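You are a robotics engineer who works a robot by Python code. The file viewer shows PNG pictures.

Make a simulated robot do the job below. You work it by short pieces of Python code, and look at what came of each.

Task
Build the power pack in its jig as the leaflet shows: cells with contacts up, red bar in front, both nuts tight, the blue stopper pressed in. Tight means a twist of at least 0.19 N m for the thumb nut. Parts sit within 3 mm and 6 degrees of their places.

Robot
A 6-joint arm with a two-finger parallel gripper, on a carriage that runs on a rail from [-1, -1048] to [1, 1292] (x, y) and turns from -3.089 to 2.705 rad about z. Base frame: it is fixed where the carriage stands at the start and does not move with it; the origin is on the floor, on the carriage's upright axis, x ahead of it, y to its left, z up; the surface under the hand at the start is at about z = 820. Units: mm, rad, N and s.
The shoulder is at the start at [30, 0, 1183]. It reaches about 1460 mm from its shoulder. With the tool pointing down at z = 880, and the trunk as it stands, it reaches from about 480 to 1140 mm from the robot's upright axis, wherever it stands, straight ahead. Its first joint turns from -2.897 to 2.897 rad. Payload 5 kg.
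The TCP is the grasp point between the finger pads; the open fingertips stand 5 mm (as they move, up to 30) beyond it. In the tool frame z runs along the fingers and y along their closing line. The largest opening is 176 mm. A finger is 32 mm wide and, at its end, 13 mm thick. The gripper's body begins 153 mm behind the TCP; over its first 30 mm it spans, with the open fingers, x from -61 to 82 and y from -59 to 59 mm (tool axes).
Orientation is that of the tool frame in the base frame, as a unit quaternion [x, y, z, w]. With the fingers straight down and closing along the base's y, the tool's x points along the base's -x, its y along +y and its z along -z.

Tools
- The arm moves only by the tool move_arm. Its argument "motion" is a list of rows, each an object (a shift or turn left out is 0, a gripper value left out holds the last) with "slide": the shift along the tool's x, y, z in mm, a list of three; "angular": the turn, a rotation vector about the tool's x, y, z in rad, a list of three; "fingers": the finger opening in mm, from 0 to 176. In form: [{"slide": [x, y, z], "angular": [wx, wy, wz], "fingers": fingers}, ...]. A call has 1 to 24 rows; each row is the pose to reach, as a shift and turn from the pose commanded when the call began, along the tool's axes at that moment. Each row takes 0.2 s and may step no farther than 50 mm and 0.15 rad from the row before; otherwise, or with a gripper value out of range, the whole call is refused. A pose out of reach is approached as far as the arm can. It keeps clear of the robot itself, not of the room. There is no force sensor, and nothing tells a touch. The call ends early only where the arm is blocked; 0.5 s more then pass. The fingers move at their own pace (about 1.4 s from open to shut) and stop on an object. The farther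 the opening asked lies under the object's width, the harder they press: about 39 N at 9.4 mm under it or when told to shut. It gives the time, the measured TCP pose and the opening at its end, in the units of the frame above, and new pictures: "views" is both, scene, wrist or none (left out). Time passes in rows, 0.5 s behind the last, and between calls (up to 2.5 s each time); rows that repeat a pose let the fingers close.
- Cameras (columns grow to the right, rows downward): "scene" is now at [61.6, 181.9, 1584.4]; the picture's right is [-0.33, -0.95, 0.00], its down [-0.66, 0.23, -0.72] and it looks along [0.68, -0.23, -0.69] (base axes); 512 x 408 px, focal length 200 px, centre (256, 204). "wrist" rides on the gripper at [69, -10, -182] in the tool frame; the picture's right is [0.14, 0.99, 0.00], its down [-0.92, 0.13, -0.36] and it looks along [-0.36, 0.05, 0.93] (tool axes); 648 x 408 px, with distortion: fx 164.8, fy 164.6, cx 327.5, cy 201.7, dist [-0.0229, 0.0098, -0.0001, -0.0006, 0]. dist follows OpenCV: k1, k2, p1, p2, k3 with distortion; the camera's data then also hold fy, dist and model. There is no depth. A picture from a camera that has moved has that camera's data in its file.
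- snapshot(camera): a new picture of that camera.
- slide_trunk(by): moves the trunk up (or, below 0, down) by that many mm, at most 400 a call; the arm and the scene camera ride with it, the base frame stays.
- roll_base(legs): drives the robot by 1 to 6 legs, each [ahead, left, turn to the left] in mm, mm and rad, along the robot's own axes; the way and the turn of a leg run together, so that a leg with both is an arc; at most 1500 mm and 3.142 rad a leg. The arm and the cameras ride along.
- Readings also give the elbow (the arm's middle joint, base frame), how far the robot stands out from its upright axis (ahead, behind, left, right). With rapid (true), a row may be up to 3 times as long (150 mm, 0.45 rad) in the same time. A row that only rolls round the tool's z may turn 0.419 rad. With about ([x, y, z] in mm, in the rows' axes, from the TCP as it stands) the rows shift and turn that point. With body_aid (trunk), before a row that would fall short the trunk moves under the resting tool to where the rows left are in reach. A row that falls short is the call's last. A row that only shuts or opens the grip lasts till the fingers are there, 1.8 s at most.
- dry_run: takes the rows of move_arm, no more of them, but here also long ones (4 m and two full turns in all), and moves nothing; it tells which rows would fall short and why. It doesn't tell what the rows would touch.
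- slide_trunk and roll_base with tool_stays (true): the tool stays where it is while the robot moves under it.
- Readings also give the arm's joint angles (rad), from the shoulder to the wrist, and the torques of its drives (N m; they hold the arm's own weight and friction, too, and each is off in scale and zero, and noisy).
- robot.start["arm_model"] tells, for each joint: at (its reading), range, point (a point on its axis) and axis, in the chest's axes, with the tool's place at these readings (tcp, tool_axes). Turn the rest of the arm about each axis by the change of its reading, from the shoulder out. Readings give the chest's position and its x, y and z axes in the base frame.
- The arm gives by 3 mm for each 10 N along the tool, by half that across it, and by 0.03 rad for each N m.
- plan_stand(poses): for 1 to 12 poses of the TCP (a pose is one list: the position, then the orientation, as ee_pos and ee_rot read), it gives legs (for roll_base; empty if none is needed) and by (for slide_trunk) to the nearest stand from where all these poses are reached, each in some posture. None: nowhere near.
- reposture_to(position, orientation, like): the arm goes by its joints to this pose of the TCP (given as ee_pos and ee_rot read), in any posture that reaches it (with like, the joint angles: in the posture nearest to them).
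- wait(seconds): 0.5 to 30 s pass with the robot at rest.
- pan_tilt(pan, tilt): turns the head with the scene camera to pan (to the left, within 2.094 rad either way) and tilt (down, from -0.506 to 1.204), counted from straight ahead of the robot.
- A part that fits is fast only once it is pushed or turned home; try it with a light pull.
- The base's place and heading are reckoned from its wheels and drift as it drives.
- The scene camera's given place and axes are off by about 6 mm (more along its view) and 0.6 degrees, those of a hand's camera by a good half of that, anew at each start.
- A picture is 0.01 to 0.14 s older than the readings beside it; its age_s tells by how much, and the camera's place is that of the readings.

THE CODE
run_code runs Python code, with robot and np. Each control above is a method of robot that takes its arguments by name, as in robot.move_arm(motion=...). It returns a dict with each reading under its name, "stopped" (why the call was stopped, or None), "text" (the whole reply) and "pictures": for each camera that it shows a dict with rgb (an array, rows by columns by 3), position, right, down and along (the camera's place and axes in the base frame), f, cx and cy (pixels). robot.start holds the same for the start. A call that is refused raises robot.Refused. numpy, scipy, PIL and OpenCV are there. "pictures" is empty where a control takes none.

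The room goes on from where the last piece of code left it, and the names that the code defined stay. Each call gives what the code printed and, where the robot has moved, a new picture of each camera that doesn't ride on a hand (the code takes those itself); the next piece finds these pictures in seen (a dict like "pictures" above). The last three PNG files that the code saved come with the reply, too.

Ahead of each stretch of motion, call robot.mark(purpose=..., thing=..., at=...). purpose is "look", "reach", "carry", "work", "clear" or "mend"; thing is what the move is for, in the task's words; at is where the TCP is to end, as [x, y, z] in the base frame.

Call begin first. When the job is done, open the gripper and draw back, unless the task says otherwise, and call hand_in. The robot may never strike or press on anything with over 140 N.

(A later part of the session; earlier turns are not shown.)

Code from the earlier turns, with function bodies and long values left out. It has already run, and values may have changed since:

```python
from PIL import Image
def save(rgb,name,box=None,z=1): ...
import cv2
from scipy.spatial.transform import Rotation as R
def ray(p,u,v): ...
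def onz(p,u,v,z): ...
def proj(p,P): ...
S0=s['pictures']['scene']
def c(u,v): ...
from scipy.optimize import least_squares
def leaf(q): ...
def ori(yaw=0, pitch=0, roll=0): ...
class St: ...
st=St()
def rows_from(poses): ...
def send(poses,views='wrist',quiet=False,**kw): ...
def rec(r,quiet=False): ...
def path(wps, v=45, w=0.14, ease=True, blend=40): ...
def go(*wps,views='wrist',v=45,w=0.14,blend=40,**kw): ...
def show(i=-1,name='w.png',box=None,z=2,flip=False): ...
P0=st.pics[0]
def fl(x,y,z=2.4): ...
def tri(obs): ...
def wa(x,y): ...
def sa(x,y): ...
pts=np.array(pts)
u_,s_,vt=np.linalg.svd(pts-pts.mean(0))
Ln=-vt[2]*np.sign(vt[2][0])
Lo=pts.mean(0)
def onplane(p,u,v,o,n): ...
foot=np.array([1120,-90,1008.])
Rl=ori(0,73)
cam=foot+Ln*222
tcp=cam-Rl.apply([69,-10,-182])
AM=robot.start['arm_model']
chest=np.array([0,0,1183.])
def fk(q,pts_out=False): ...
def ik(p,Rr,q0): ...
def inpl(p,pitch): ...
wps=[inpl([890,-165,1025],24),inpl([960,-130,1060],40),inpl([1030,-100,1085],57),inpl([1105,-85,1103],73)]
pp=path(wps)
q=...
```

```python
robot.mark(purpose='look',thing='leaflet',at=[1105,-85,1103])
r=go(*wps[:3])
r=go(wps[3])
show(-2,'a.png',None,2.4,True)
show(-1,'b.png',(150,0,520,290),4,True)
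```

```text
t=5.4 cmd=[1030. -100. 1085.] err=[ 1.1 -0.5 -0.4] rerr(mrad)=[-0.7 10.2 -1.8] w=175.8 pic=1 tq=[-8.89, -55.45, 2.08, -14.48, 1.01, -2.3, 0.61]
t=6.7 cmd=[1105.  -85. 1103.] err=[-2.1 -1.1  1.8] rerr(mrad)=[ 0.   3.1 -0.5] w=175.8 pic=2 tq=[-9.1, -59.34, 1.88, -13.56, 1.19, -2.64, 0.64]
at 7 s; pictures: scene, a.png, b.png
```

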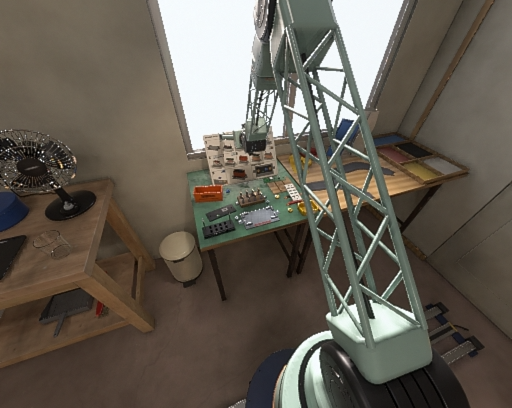

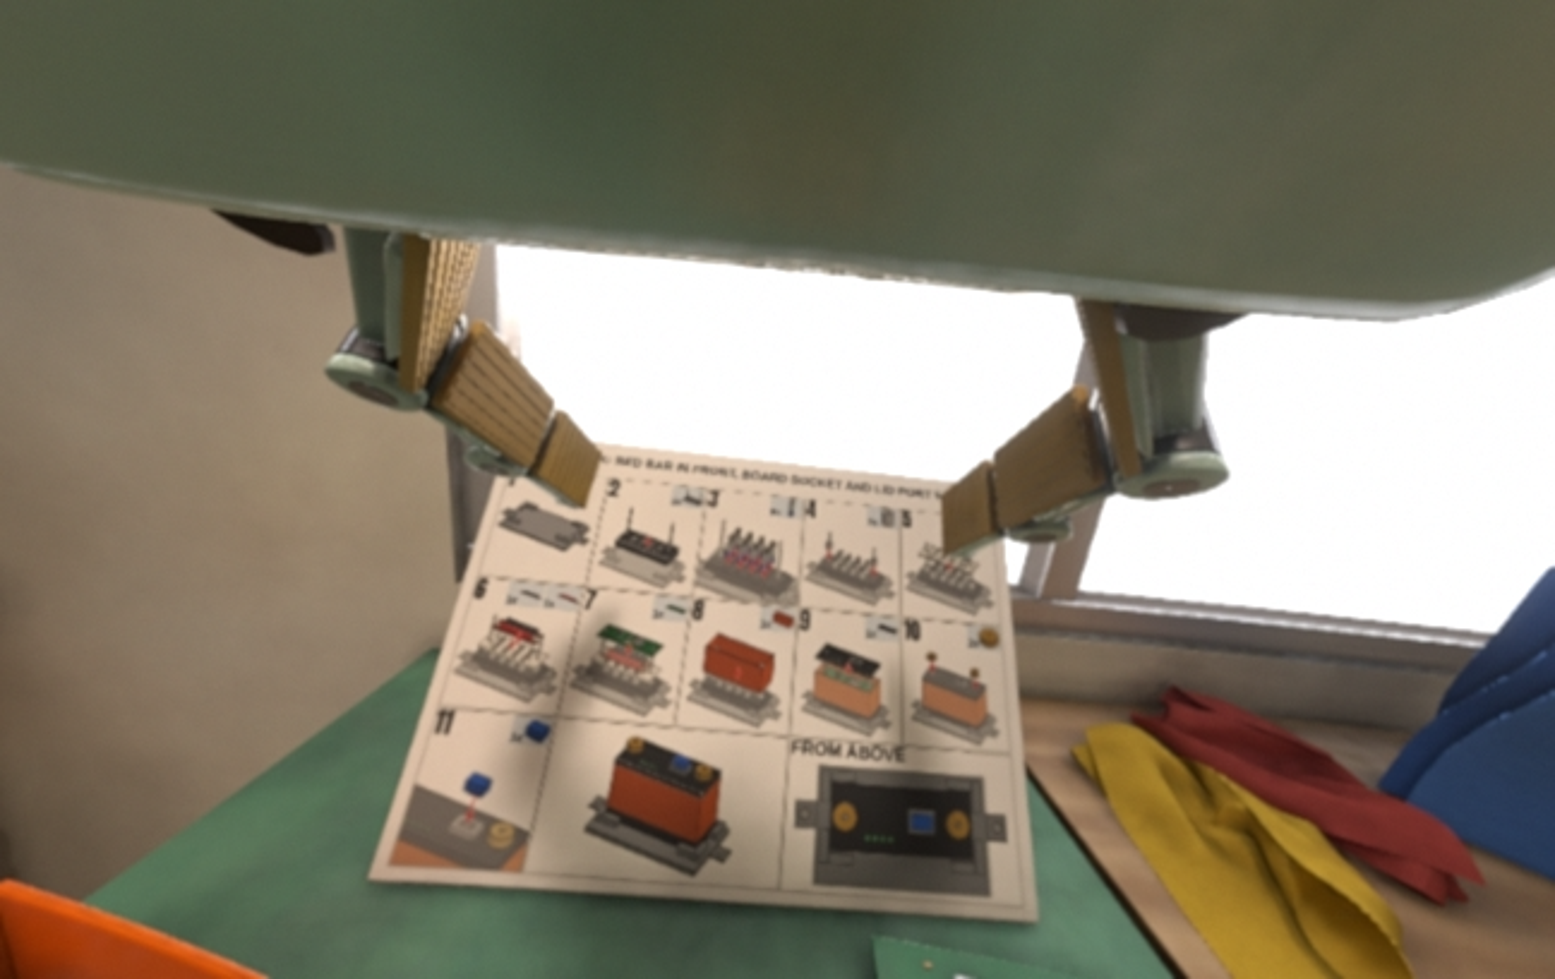

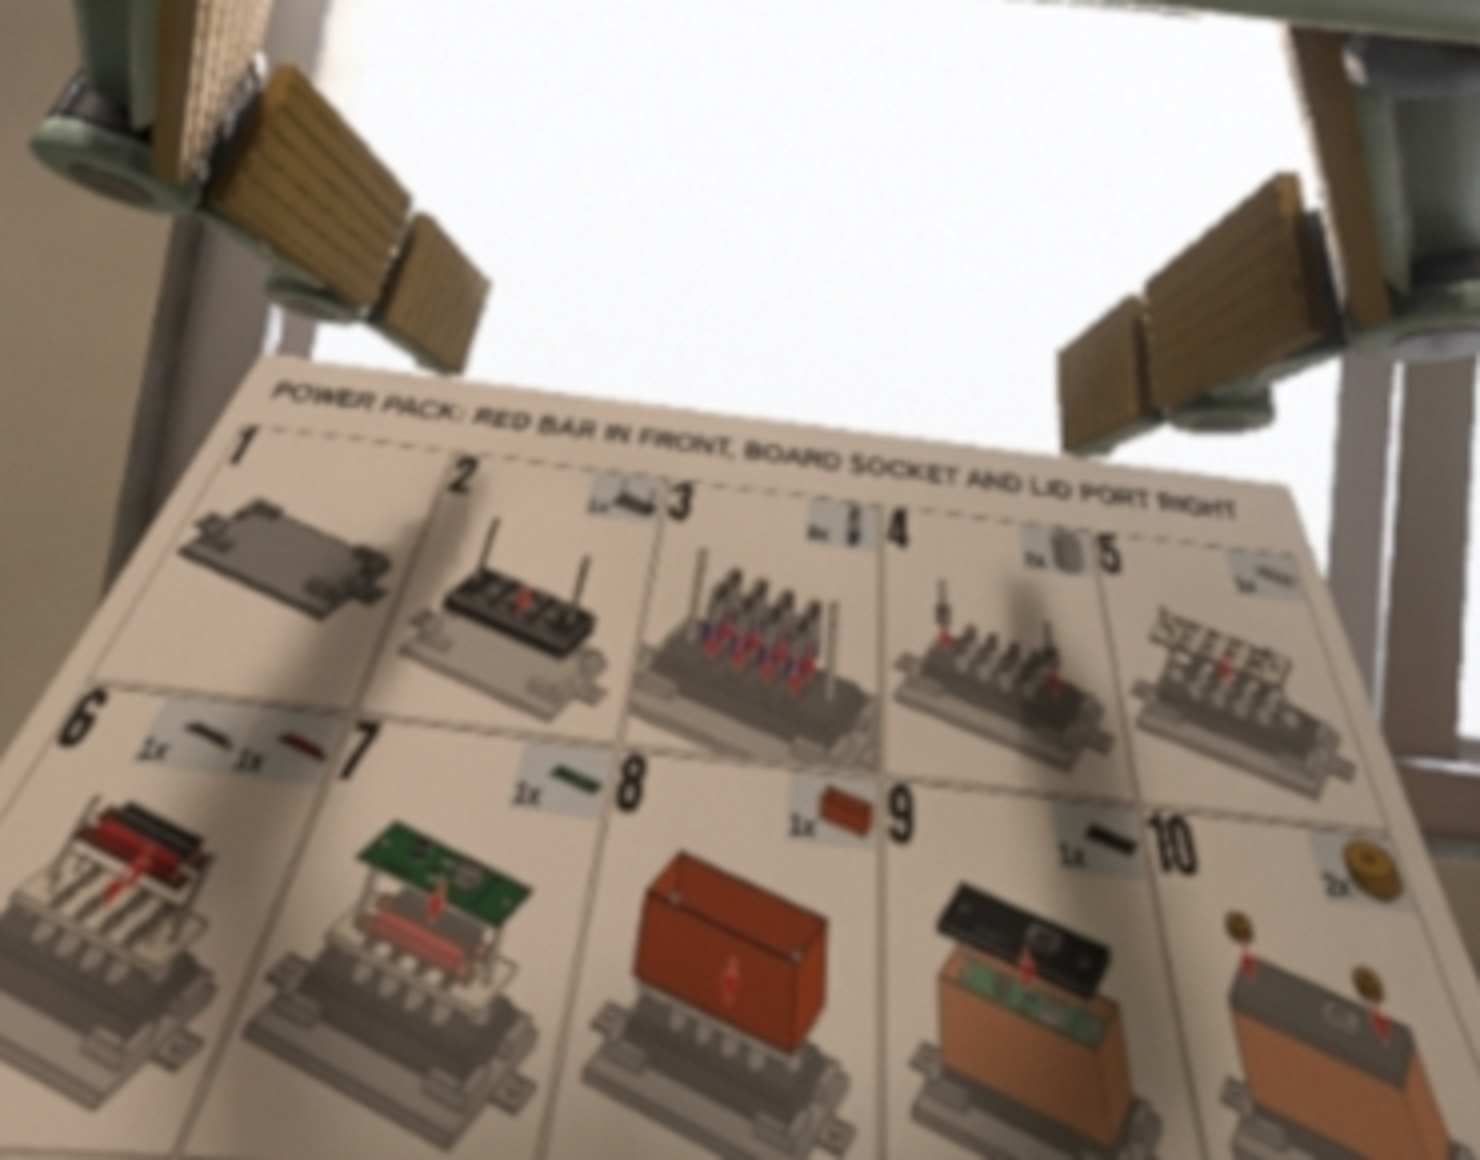

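```python
def rect(p,o,ex,ey,xr,yr,sc):
    xs=np.arange(xr[0],xr[1],1/sc); ys=np.arange(yr[0],yr[1],1/sc); X,Y=np.meshgrid(xs,ys)
    P=np.array(o)+X.reshape(-1,1)*np.array(ex)+Y.reshape(-1,1)*np.array(ey)
    uv=(proj(p,P)+PO).reshape(*X.shape,2).astype(np.float32)
    return cv2.remap(p['rgb'].astype(np.uint8),uv[...,0],uv[...,1],cv2.INTER_CUBIC)
PO=-0.5
def sharp(im,s,a=1.0):
    b=cv2.GaussianBlur(im,(0,0),s); return cv2.addWeighted(im,1+a,b,-a,0)
ex=np.array([0,-1,0.]); ey=-np.array([Ln[2],0,-Ln[0]])
im=rect(st.pics[2],Lo,ex,ey,(-170,190),(-150,20),4.4); Image.fromarray(sharp(im,6,1.2)).save('a.png')
im=rect(st.pics[2],Lo,ex,ey,(-250,10),(-70,35),6); Image.fromarray(sharp(im,7,1.2)).save('b.png')
im=rect(st.pics[1],Lo,ex,ey,(-255,190),(10,135),3.5); Image.fromarray(sharp(im,5,1.2)).save('c.png')
```

```text
at 7 s; pictures: a.png, b.png, c.png
```

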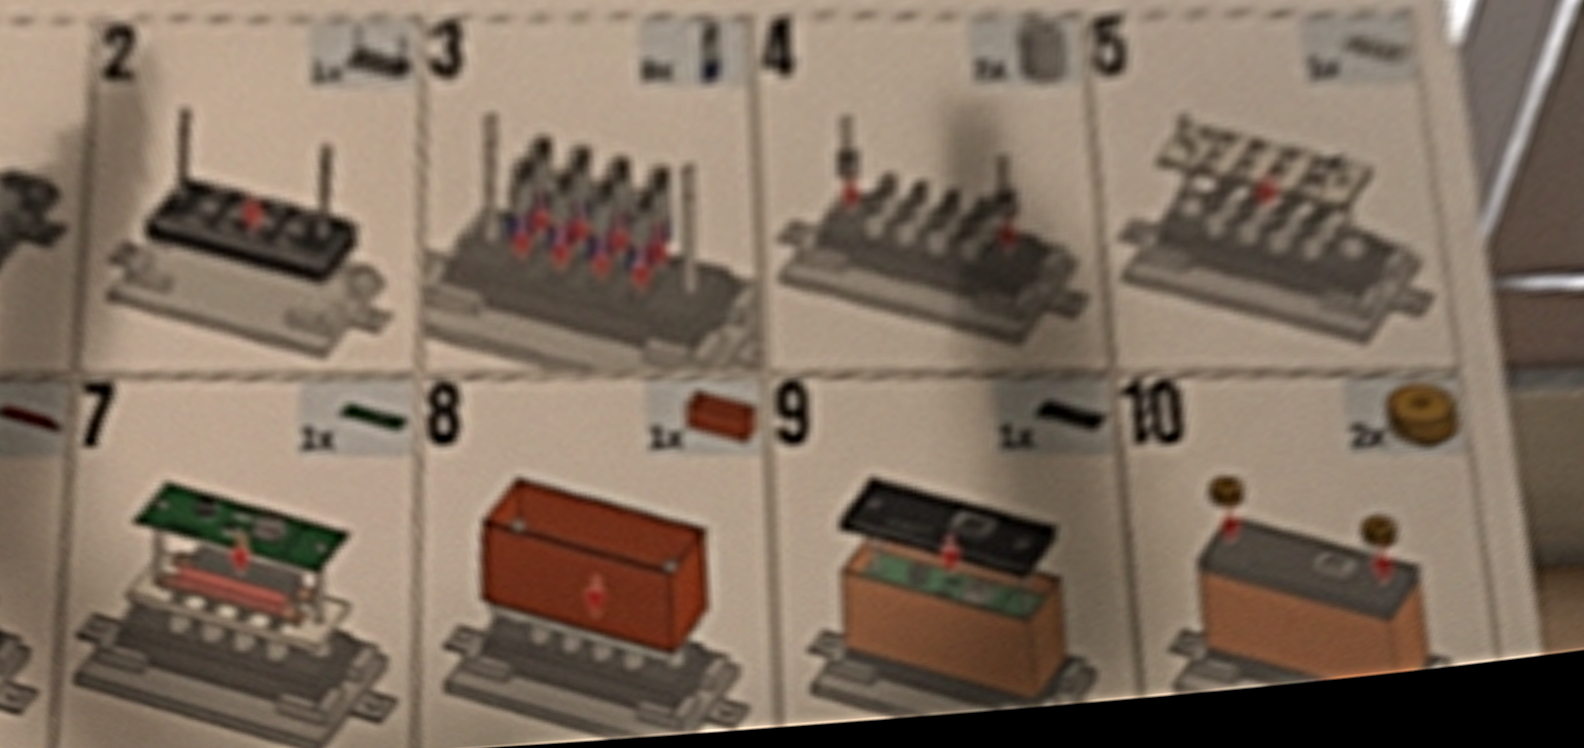

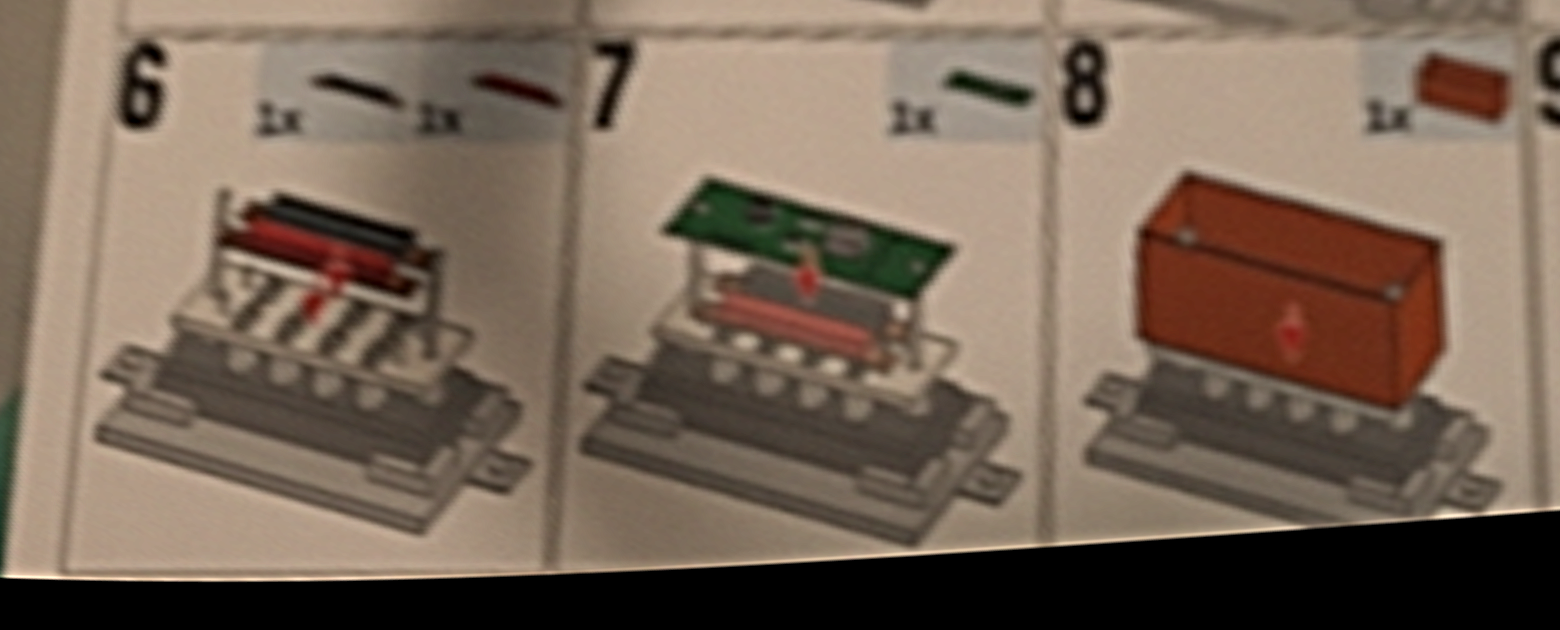

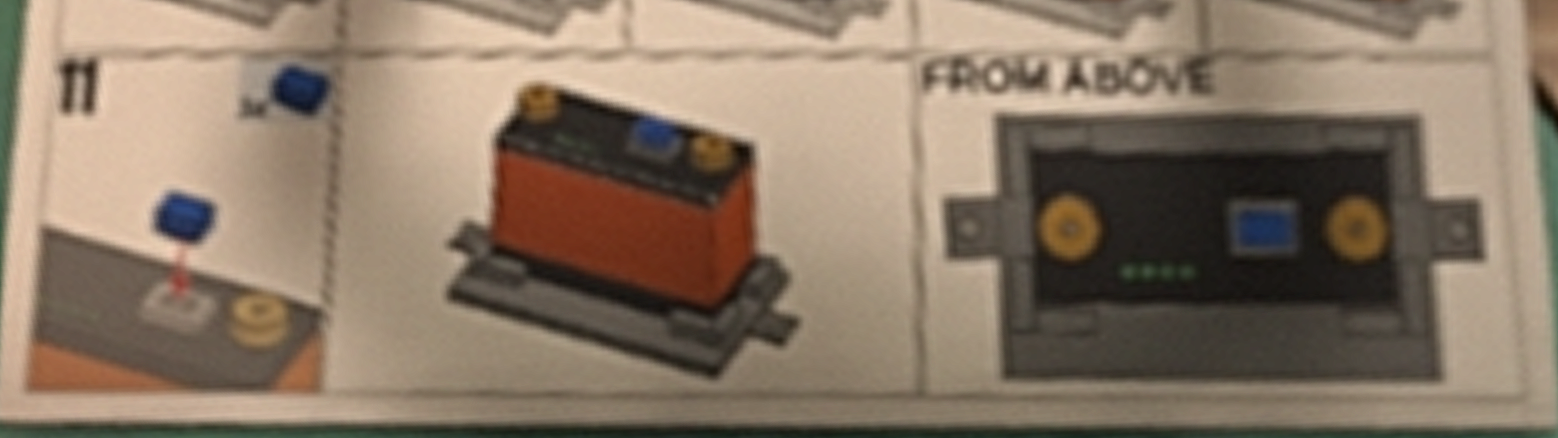

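```python
robot.mark(purpose='reach',thing='base',at=[690,155,840])
r=go(inpl([1020,-60,1075],55),inpl([960,-20,1030],35),inpl([915,10,990],18))
show(-1,'a.png',None,2.4,True)
print(r['joint angles'])
```

```text
t=9.1 cmd=[915.  10. 990.] err=[-1.2  0.   1.4] rerr(mrad)=[-3.8 -1.   0.6] w=175.8 pic=3 tq=[-9.02, -56.32, 1.33, -15.51, 1.23, -0.69, 0.56]
[-0.012, 0.703, 0.0, 1.772, -0.009, 0.351, 0.009]
at 9 s; pictures: scene, a.png
```

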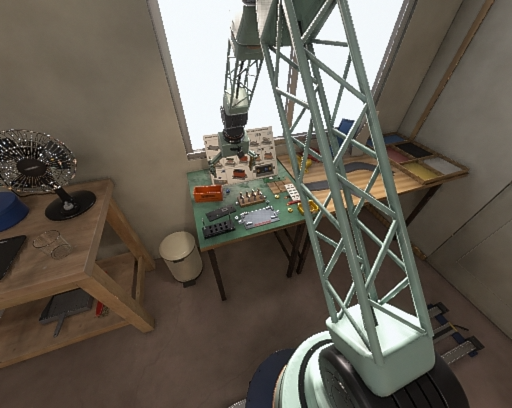

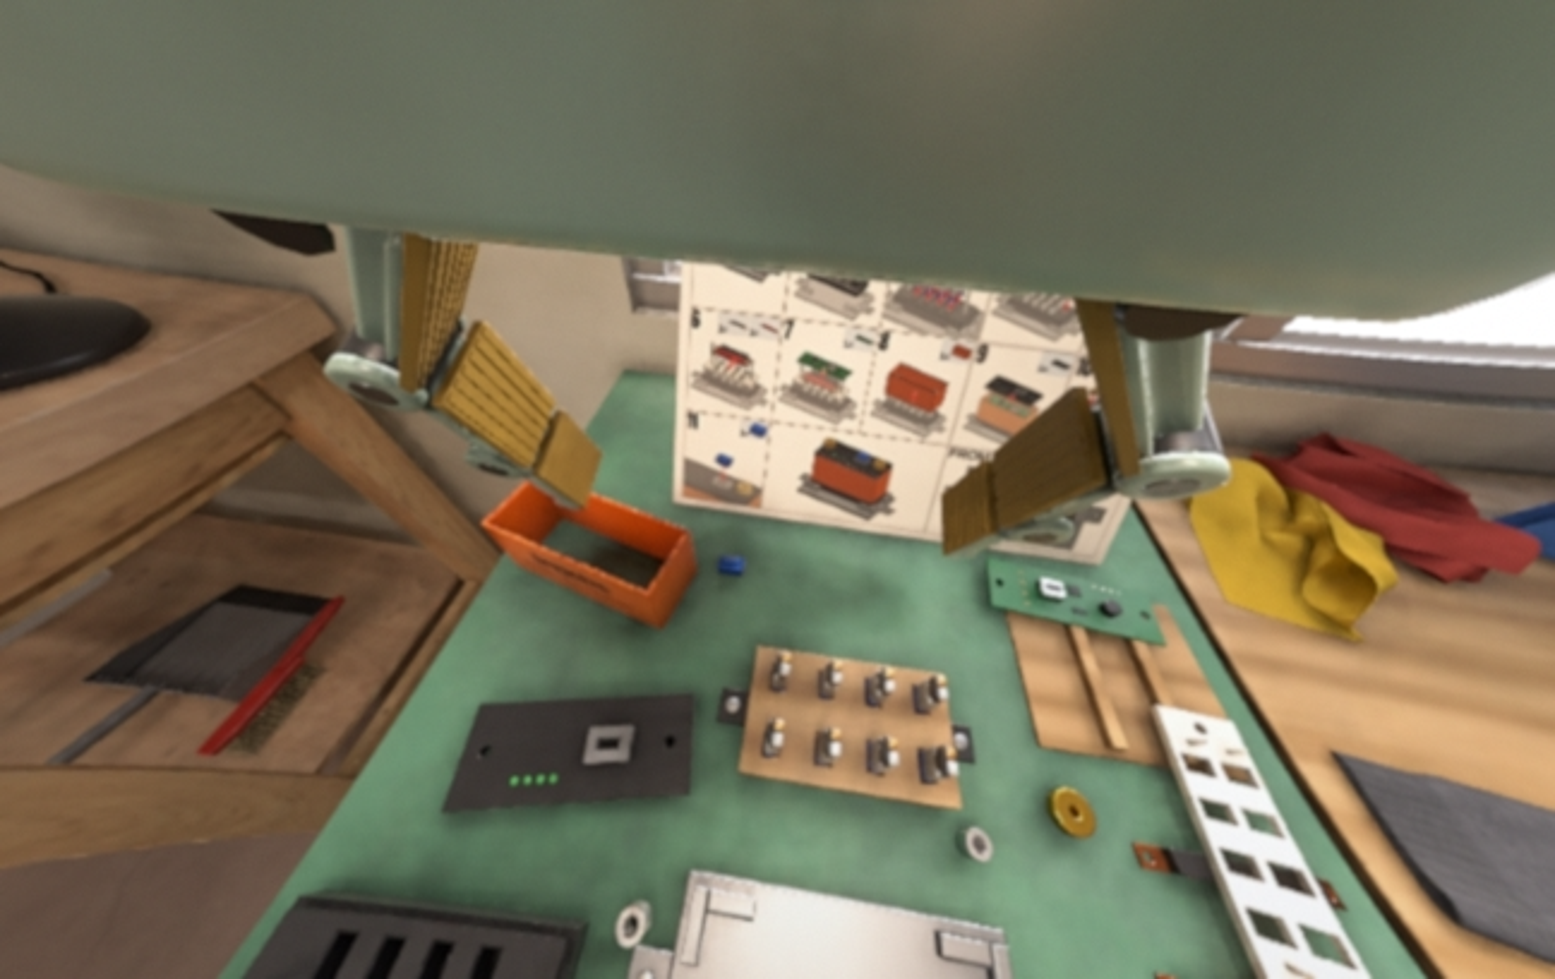

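```python
r=go(([770,90,1000],ori(45,0),110))
show(-1,'a.png',None,2.4,True)
print(r['joint angles'])
```

```text
t=11.2 cmd=[ 770.   90. 1000.] err=[-0.8 -1.  -0.2] rerr(mrad)=[-1.8 -0.8  0.5] w=109.5 pic=4 tq=[-8.64, -52.03, 1.87, -13.27, 1.33, 0.08, 0.61]
[-0.12, 0.635, 0.0, 1.852, -0.003, 0.653, -0.663]
at 11 s; pictures: scene, a.png
```

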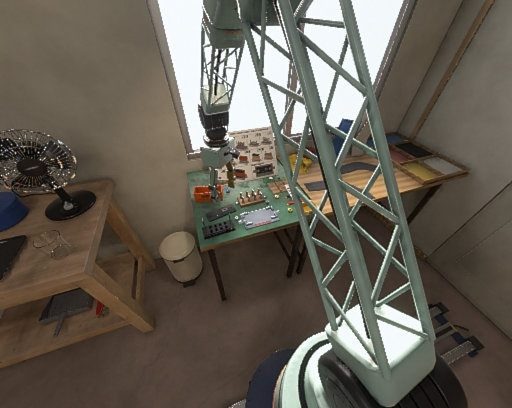

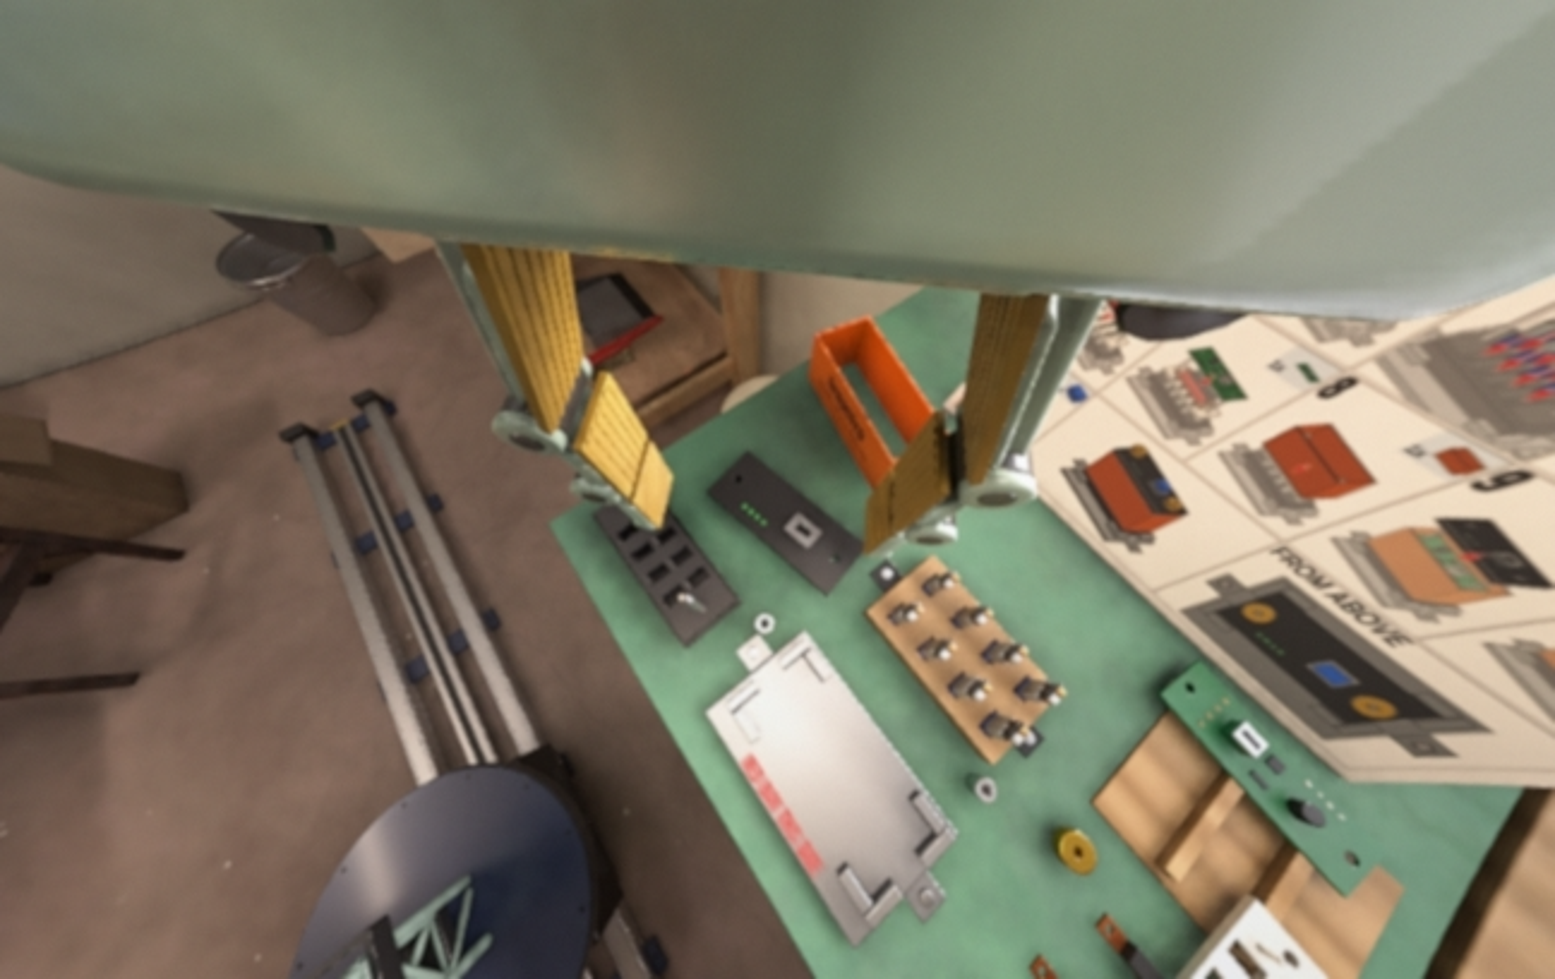

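```python
from PIL import ImageDraw, ImageFont
try: FONT=ImageFont.load_default(size=14)
except: FONT=ImageFont.load_default()
def getp(i): return st.pics[i] if isinstance(i,(int,np.integer)) else i
def ortho(i,z,xr,yr,sc,grid=20,sh=0.8,gam=1.0,marks=None):
    p=getp(i)
    im=rect(p,[xr[1],yr[1],z],[0,-1,0],[-1,0,0],(0,yr[1]-yr[0]),(0,xr[1]-xr[0]),sc)
    if sh: im=sharp(im,1.5*sc,sh)
    if gam!=1: im=(255*(im/255.)**gam).astype(np.uint8)
    im=Image.fromarray(im); d=ImageDraw.Draw(im,'RGBA')
    if grid:
        xs=np.arange(np.ceil(xr[0]/grid)*grid,xr[1],grid); ys=np.arange(np.ceil(yr[0]/grid)*grid,yr[1],grid)
        for x in xs:
            d.text((2,(xr[1]-x)*sc-7),str(int(x)),fill=(255,255,0,255),font=FONT)
            for y in ys:
                u,v=(yr[1]-y)*sc,(xr[1]-x)*sc
                d.line([u-3,v,u+3,v],fill=(255,255,0,170)); d.line([u,v-3,u,v+3],fill=(255,255,0,170))
        for y in ys: d.text(((yr[1]-y)*sc-12,2),str(int(y)),fill=(255,255,0,255),font=FONT)
    for m in marks or []:
        m=np.atleast_2d(m); o=np.array(p['position']); q=o+(m-o)*((z-o[2])/(m[:,2]-o[2]))[:,None]
        uv=[((yr[1]-a[1])*sc,(xr[1]-a[0])*sc) for a in q]
        if len(uv)==1: u,v=uv[0]; d.ellipse([u-2,v-2,u+2,v+2],fill=(255,0,255,255))
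        else: d.line(uv,fill=(255,0,255,200))
    return im
def tile(ims,name,cols=None):
    cols=cols or len(ims); w=max(i.width for i in ims); h=max(i.height for i in ims); rows=-(-len(ims)//cols)
    o=Image.new('RGB',(w*cols+4*(cols-1),h*rows+4*(rows-1)))
    for k,i in enumerate(ims): o.paste(i,((k%cols)*(w+4),(k//cols)*(h+4)))
    o.save(name)
for n,i in zip('abc',(0,3,4)): ortho(i,803,(620,1060),(-400,280),2.3,grid=50).save(n+'.png')
```

```text
at 11 s; pictures: a.png, b.png, c.png
```

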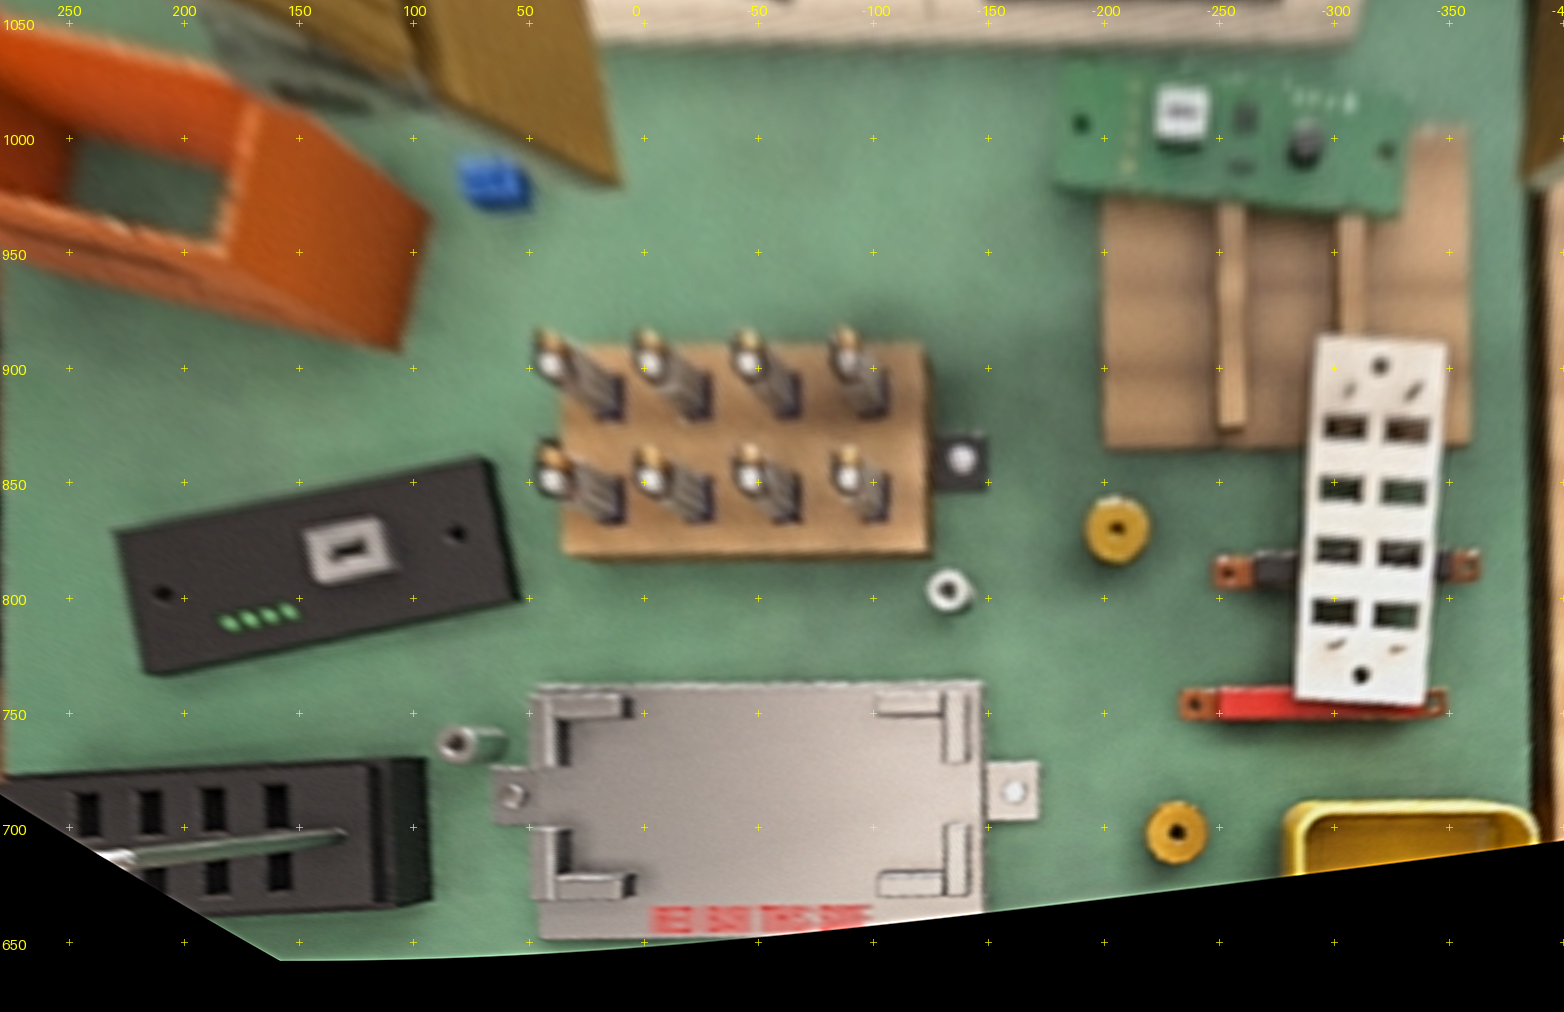

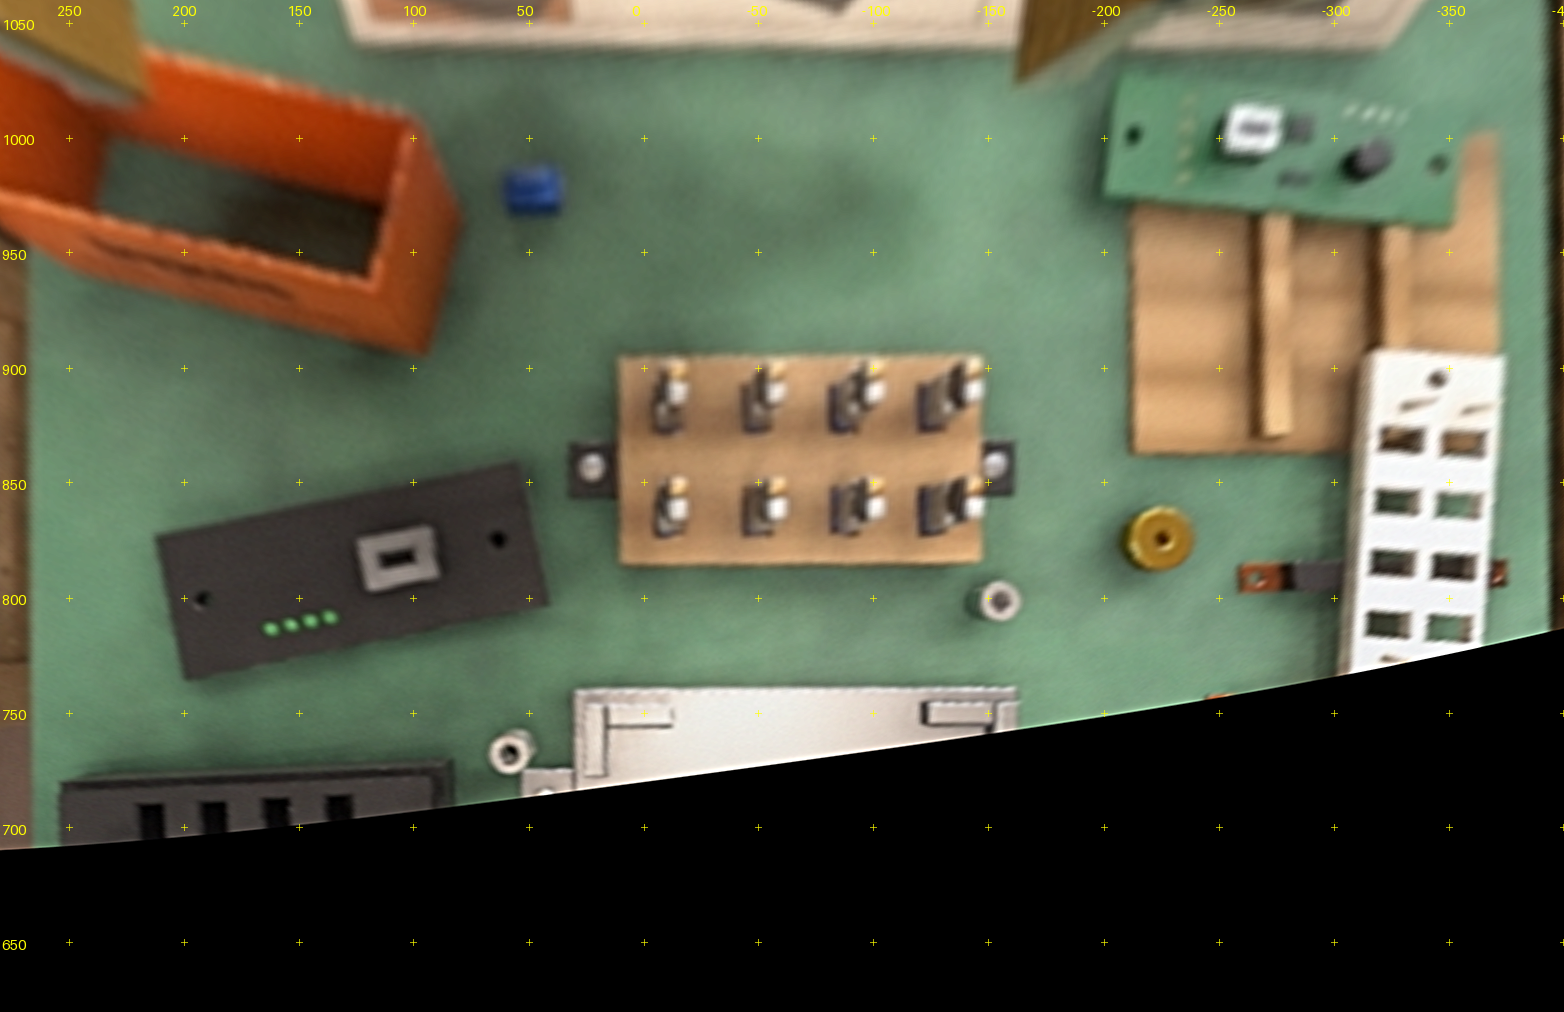

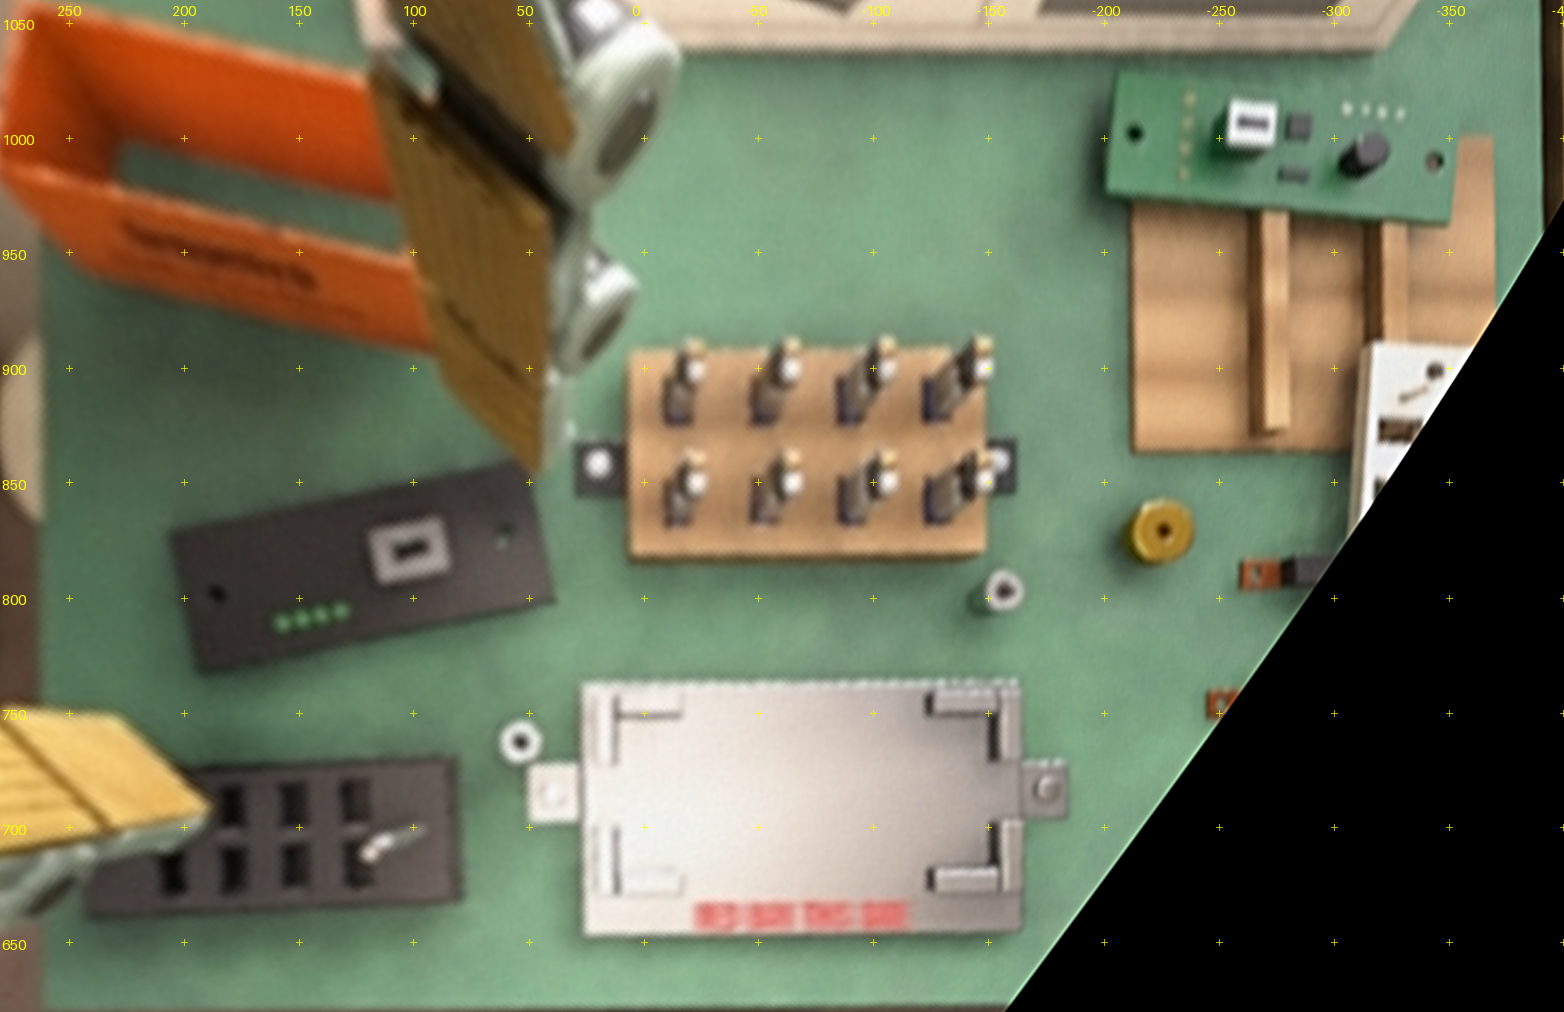

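```python
for p in st.pics:
    Rc=np.array([p['right'],p['down'],p['along']]).T
    print(p['mR'].inv().apply(p['position']-p['mp']), np.round((p['mR'].inv()*R.from_matrix(Rc)).as_rotvec(),4).tolist())
def o2uv(i,z,xr,yr,sc,u,v): return proj(getp(i),[xr[1]-v/sc,yr[1]-u/sc,z])[0]
F={ # picks in the z=803 top views of pictures 0,3,4
'lidL':[(163,594),(202,599),(217,594)],'lidR':[(457,533),(498,539),(505,535)],'port':[(349,549),(397,558),(410,549)],
'led':[(259,617),(300,623),(311,617)],'sp1':[(457,743),(510,753),(521,742)],'sp2':[(948,590),(1001,601),(1004,591)],
'nut1':[(1117,528),(1163,538),(1164,530)],'pcbL':[(1081,123),(1134,134),(1135,133)],'pcbR':[(1386,150),(1438,164),(1435,161)],
'sock':[(1182,111),(1254,129),(1253,122)],'whF':[(1381,365),(1438,379),(1435,371)],'bkL':[(1228,572),(1257,578),(1256,575)],
'wood':[(1104,448),(1133,453),(1133,451)],'rackFL':[(562,552),(620,563),(629,556)],'rackFR':[(926,552),(982,563),(986,554)],
'c0':[(551,364),(677,392),(695,370)],'c3':[(847,361),(973,391),(984,368)],'c4':[(551,480),(677,508),(696,482)],'c7':[(849,478),(973,507),(985,480)],
'bolt':[(962,458),(995,464),(998,461)],'jigBL':[(538,685),(575,689),(583,684)],'jigBR':[(982,682),(1018,688),(1020,680)],
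'baseBR':[(380,758),(448,760),(456,757)],'slot':[(276,806),None,(355,800)],'jigFL':[(540,938),None,(584,934)],'txt':[(672,919),None,(717,916)],
'stop':[(492,178),(533,185),None],'slvB':[(402,352),(428,355),None],'slvT':[(226,250),(374,282),None],'rod':[None,None,(370,853)]}
OB={}
for n,l in F.items():
    o={i:o2uv(i,803,(620,1060),(-400,280),2.3,*uv) for i,uv in zip((0,3,4),l) if uv}
    if len(o)>1:
        OB[n]=o; X,e=tri([(st.pics[i],uv) for i,uv in o.items()]); print(n,X,e)
```

```text
[  67.7   -9.3 -182.9] [-0.304, -0.261, 1.4146]
[  67.9   -8.3 -182.2] [-0.3032, -0.2646, 1.4151]
[  68.9   -8.2 -181.4] [-0.3063, -0.2649, 1.4142]
[  68.1   -8.8 -182.8] [-0.3077, -0.2655, 1.416]
[  67.5   -9.  -182.3] [-0.3052, -0.2651, 1.4126]
lidL [797.3 176.  830.2] [[-0.6, 0.5], [0.1, -1.4], [-0.0, 0.6]]
lidR [821.6  58.8 829.3] [[-0.4, 0.2], [0.4, -1.1], [-0.3, 0.4]]
port [813.9  96.8 835.2] [[-0.3, 0.3], [-0.0, -0.9], [0.0, 0.4]]
led [787.9 137.5 830.1] [[-0.6, 0.4], [0.4, -1.2], [-0.1, 0.4]]
sp1 [737.3  52.3 837. ] [[-0.6, 0.4], [0.3, -1.6], [-0.1, 0.4]]
sp2 [ 797.1 -139.8  836.2] [[-0.2, 0.2], [0.1, -0.9], [-0.3, 0.3]]
nut1 [ 822.5 -206.1  832.1] [[-0.1, 0.0], [-0.0, -0.6], [-0.3, 0.3]]
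pcbL [ 979.9 -192.   836.3] [[-0.0, -0.1], [-0.0, -0.6], [-0.7, 0.5]]
pcbR [ 969.  -311.7  835.9] [[0.0, -0.4], [-0.1, -0.3], [-1.0, 0.3]]
sock [ 976.1 -230.8  846.7] [[0.0, -0.2], [0.1, -0.3], [-0.8, 0.2]]
whF [ 884.  -309.2  838.1] [[-0.0, -0.2], [0.0, -0.4], [-0.7, 0.2]]
bkL [ 807.  -251.7  821.4] [[-0.1, -0.1], [0.0, -0.7], [-0.5, 0.3]]
wood [ 858.2 -200.7  821.5] [[-0.1, 0.0], [0.0, -0.6], [-0.4, 0.3]]
rackFL [811.1   9.5 839.3] [[-0.3, 0.0], [0.3, -1.3], [-0.5, 0.6]]
rackFR [ 811.6 -131.6  838. ] [[-0.2, 0.2], [-0.0, -1.0], [-0.3, 0.4]]
c0 [867.8 -11.2 874.4] [[-0.3, 0.3], [0.2, -1.0], [-0.3, 0.4]]
c3 [ 868.6 -113.2  874.1] [[-0.1, 0.1], [-0.2, -0.8], [-0.2, 0.5]]
c4 [827.9 -11.3 874.6] [[-0.4, 0.4], [0.1, -1.2], [-0.1, 0.4]]
c7 [ 828.8 -113.7  873.4] [[-0.2, 0.3], [-0.3, -0.9], [0.1, 0.5]]
bolt [ 853.  -142.9  824.7] [[-0.1, 0.0], [-0.1, -0.7], [-0.3, 0.5]]
jigBL [761.1  27.7 827.4] [[-0.6, 0.6], [0.2, -1.6], [-0.1, 0.5]]
jigBR [ 762.2 -151.3  826.2] [[-0.2, 0.5], [0.0, -0.9], [-0.0, 0.1]]
baseBR [732.6  77.  841.4] [[-2.4, 1.3], [2.5, -4.6], [-0.8, 0.6]]
slot [713.2 115.7 844.6] [[-0.6, 0.7], [0.3, -0.2]]
jigFL [658.5  26.7 828.3] [[-0.3, 0.5], [0.1, -0.1]]
txt [666.2 -27.1 829.3] [[-0.1, 0.2], [0.1, -0.1]]
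stop [963.8  44.5 830.3] [[-0.1, 0.3], [0.1, -0.3]]
slvB [899.   89.2 820.7] [[-0.2, 0.3], [0.2, -0.4]]
slvT [901.3  89.4 885. ] [[-0.4, 0.5], [0.3, -0.7]]
at 11 s; pictures: none, as the robot has not moved
```

```python
r=go(([701,145,950],ori(91,0),90))
show(-1,'a.png',None,2.4,True)
ortho(5,843,(630,800),(-170,260),3.6,grid=20).save('b.png')
print(r['joint angles'])
```

```text
t=13.2 cmd=[701. 145. 950.] err=[-1.7  1.2 -1.7] rerr(mrad)=[ 0.  -0.  -0.5] w=89.7 pic=5 tq=[-8.67, -50.47, 2.14, -10.44, 1.09, 0.1, 0.47]
[-0.215, 0.642, 0.0, 2.011, -0.003, 0.49, -1.37]
at 13 s; pictures: scene, a.png, b.png
```

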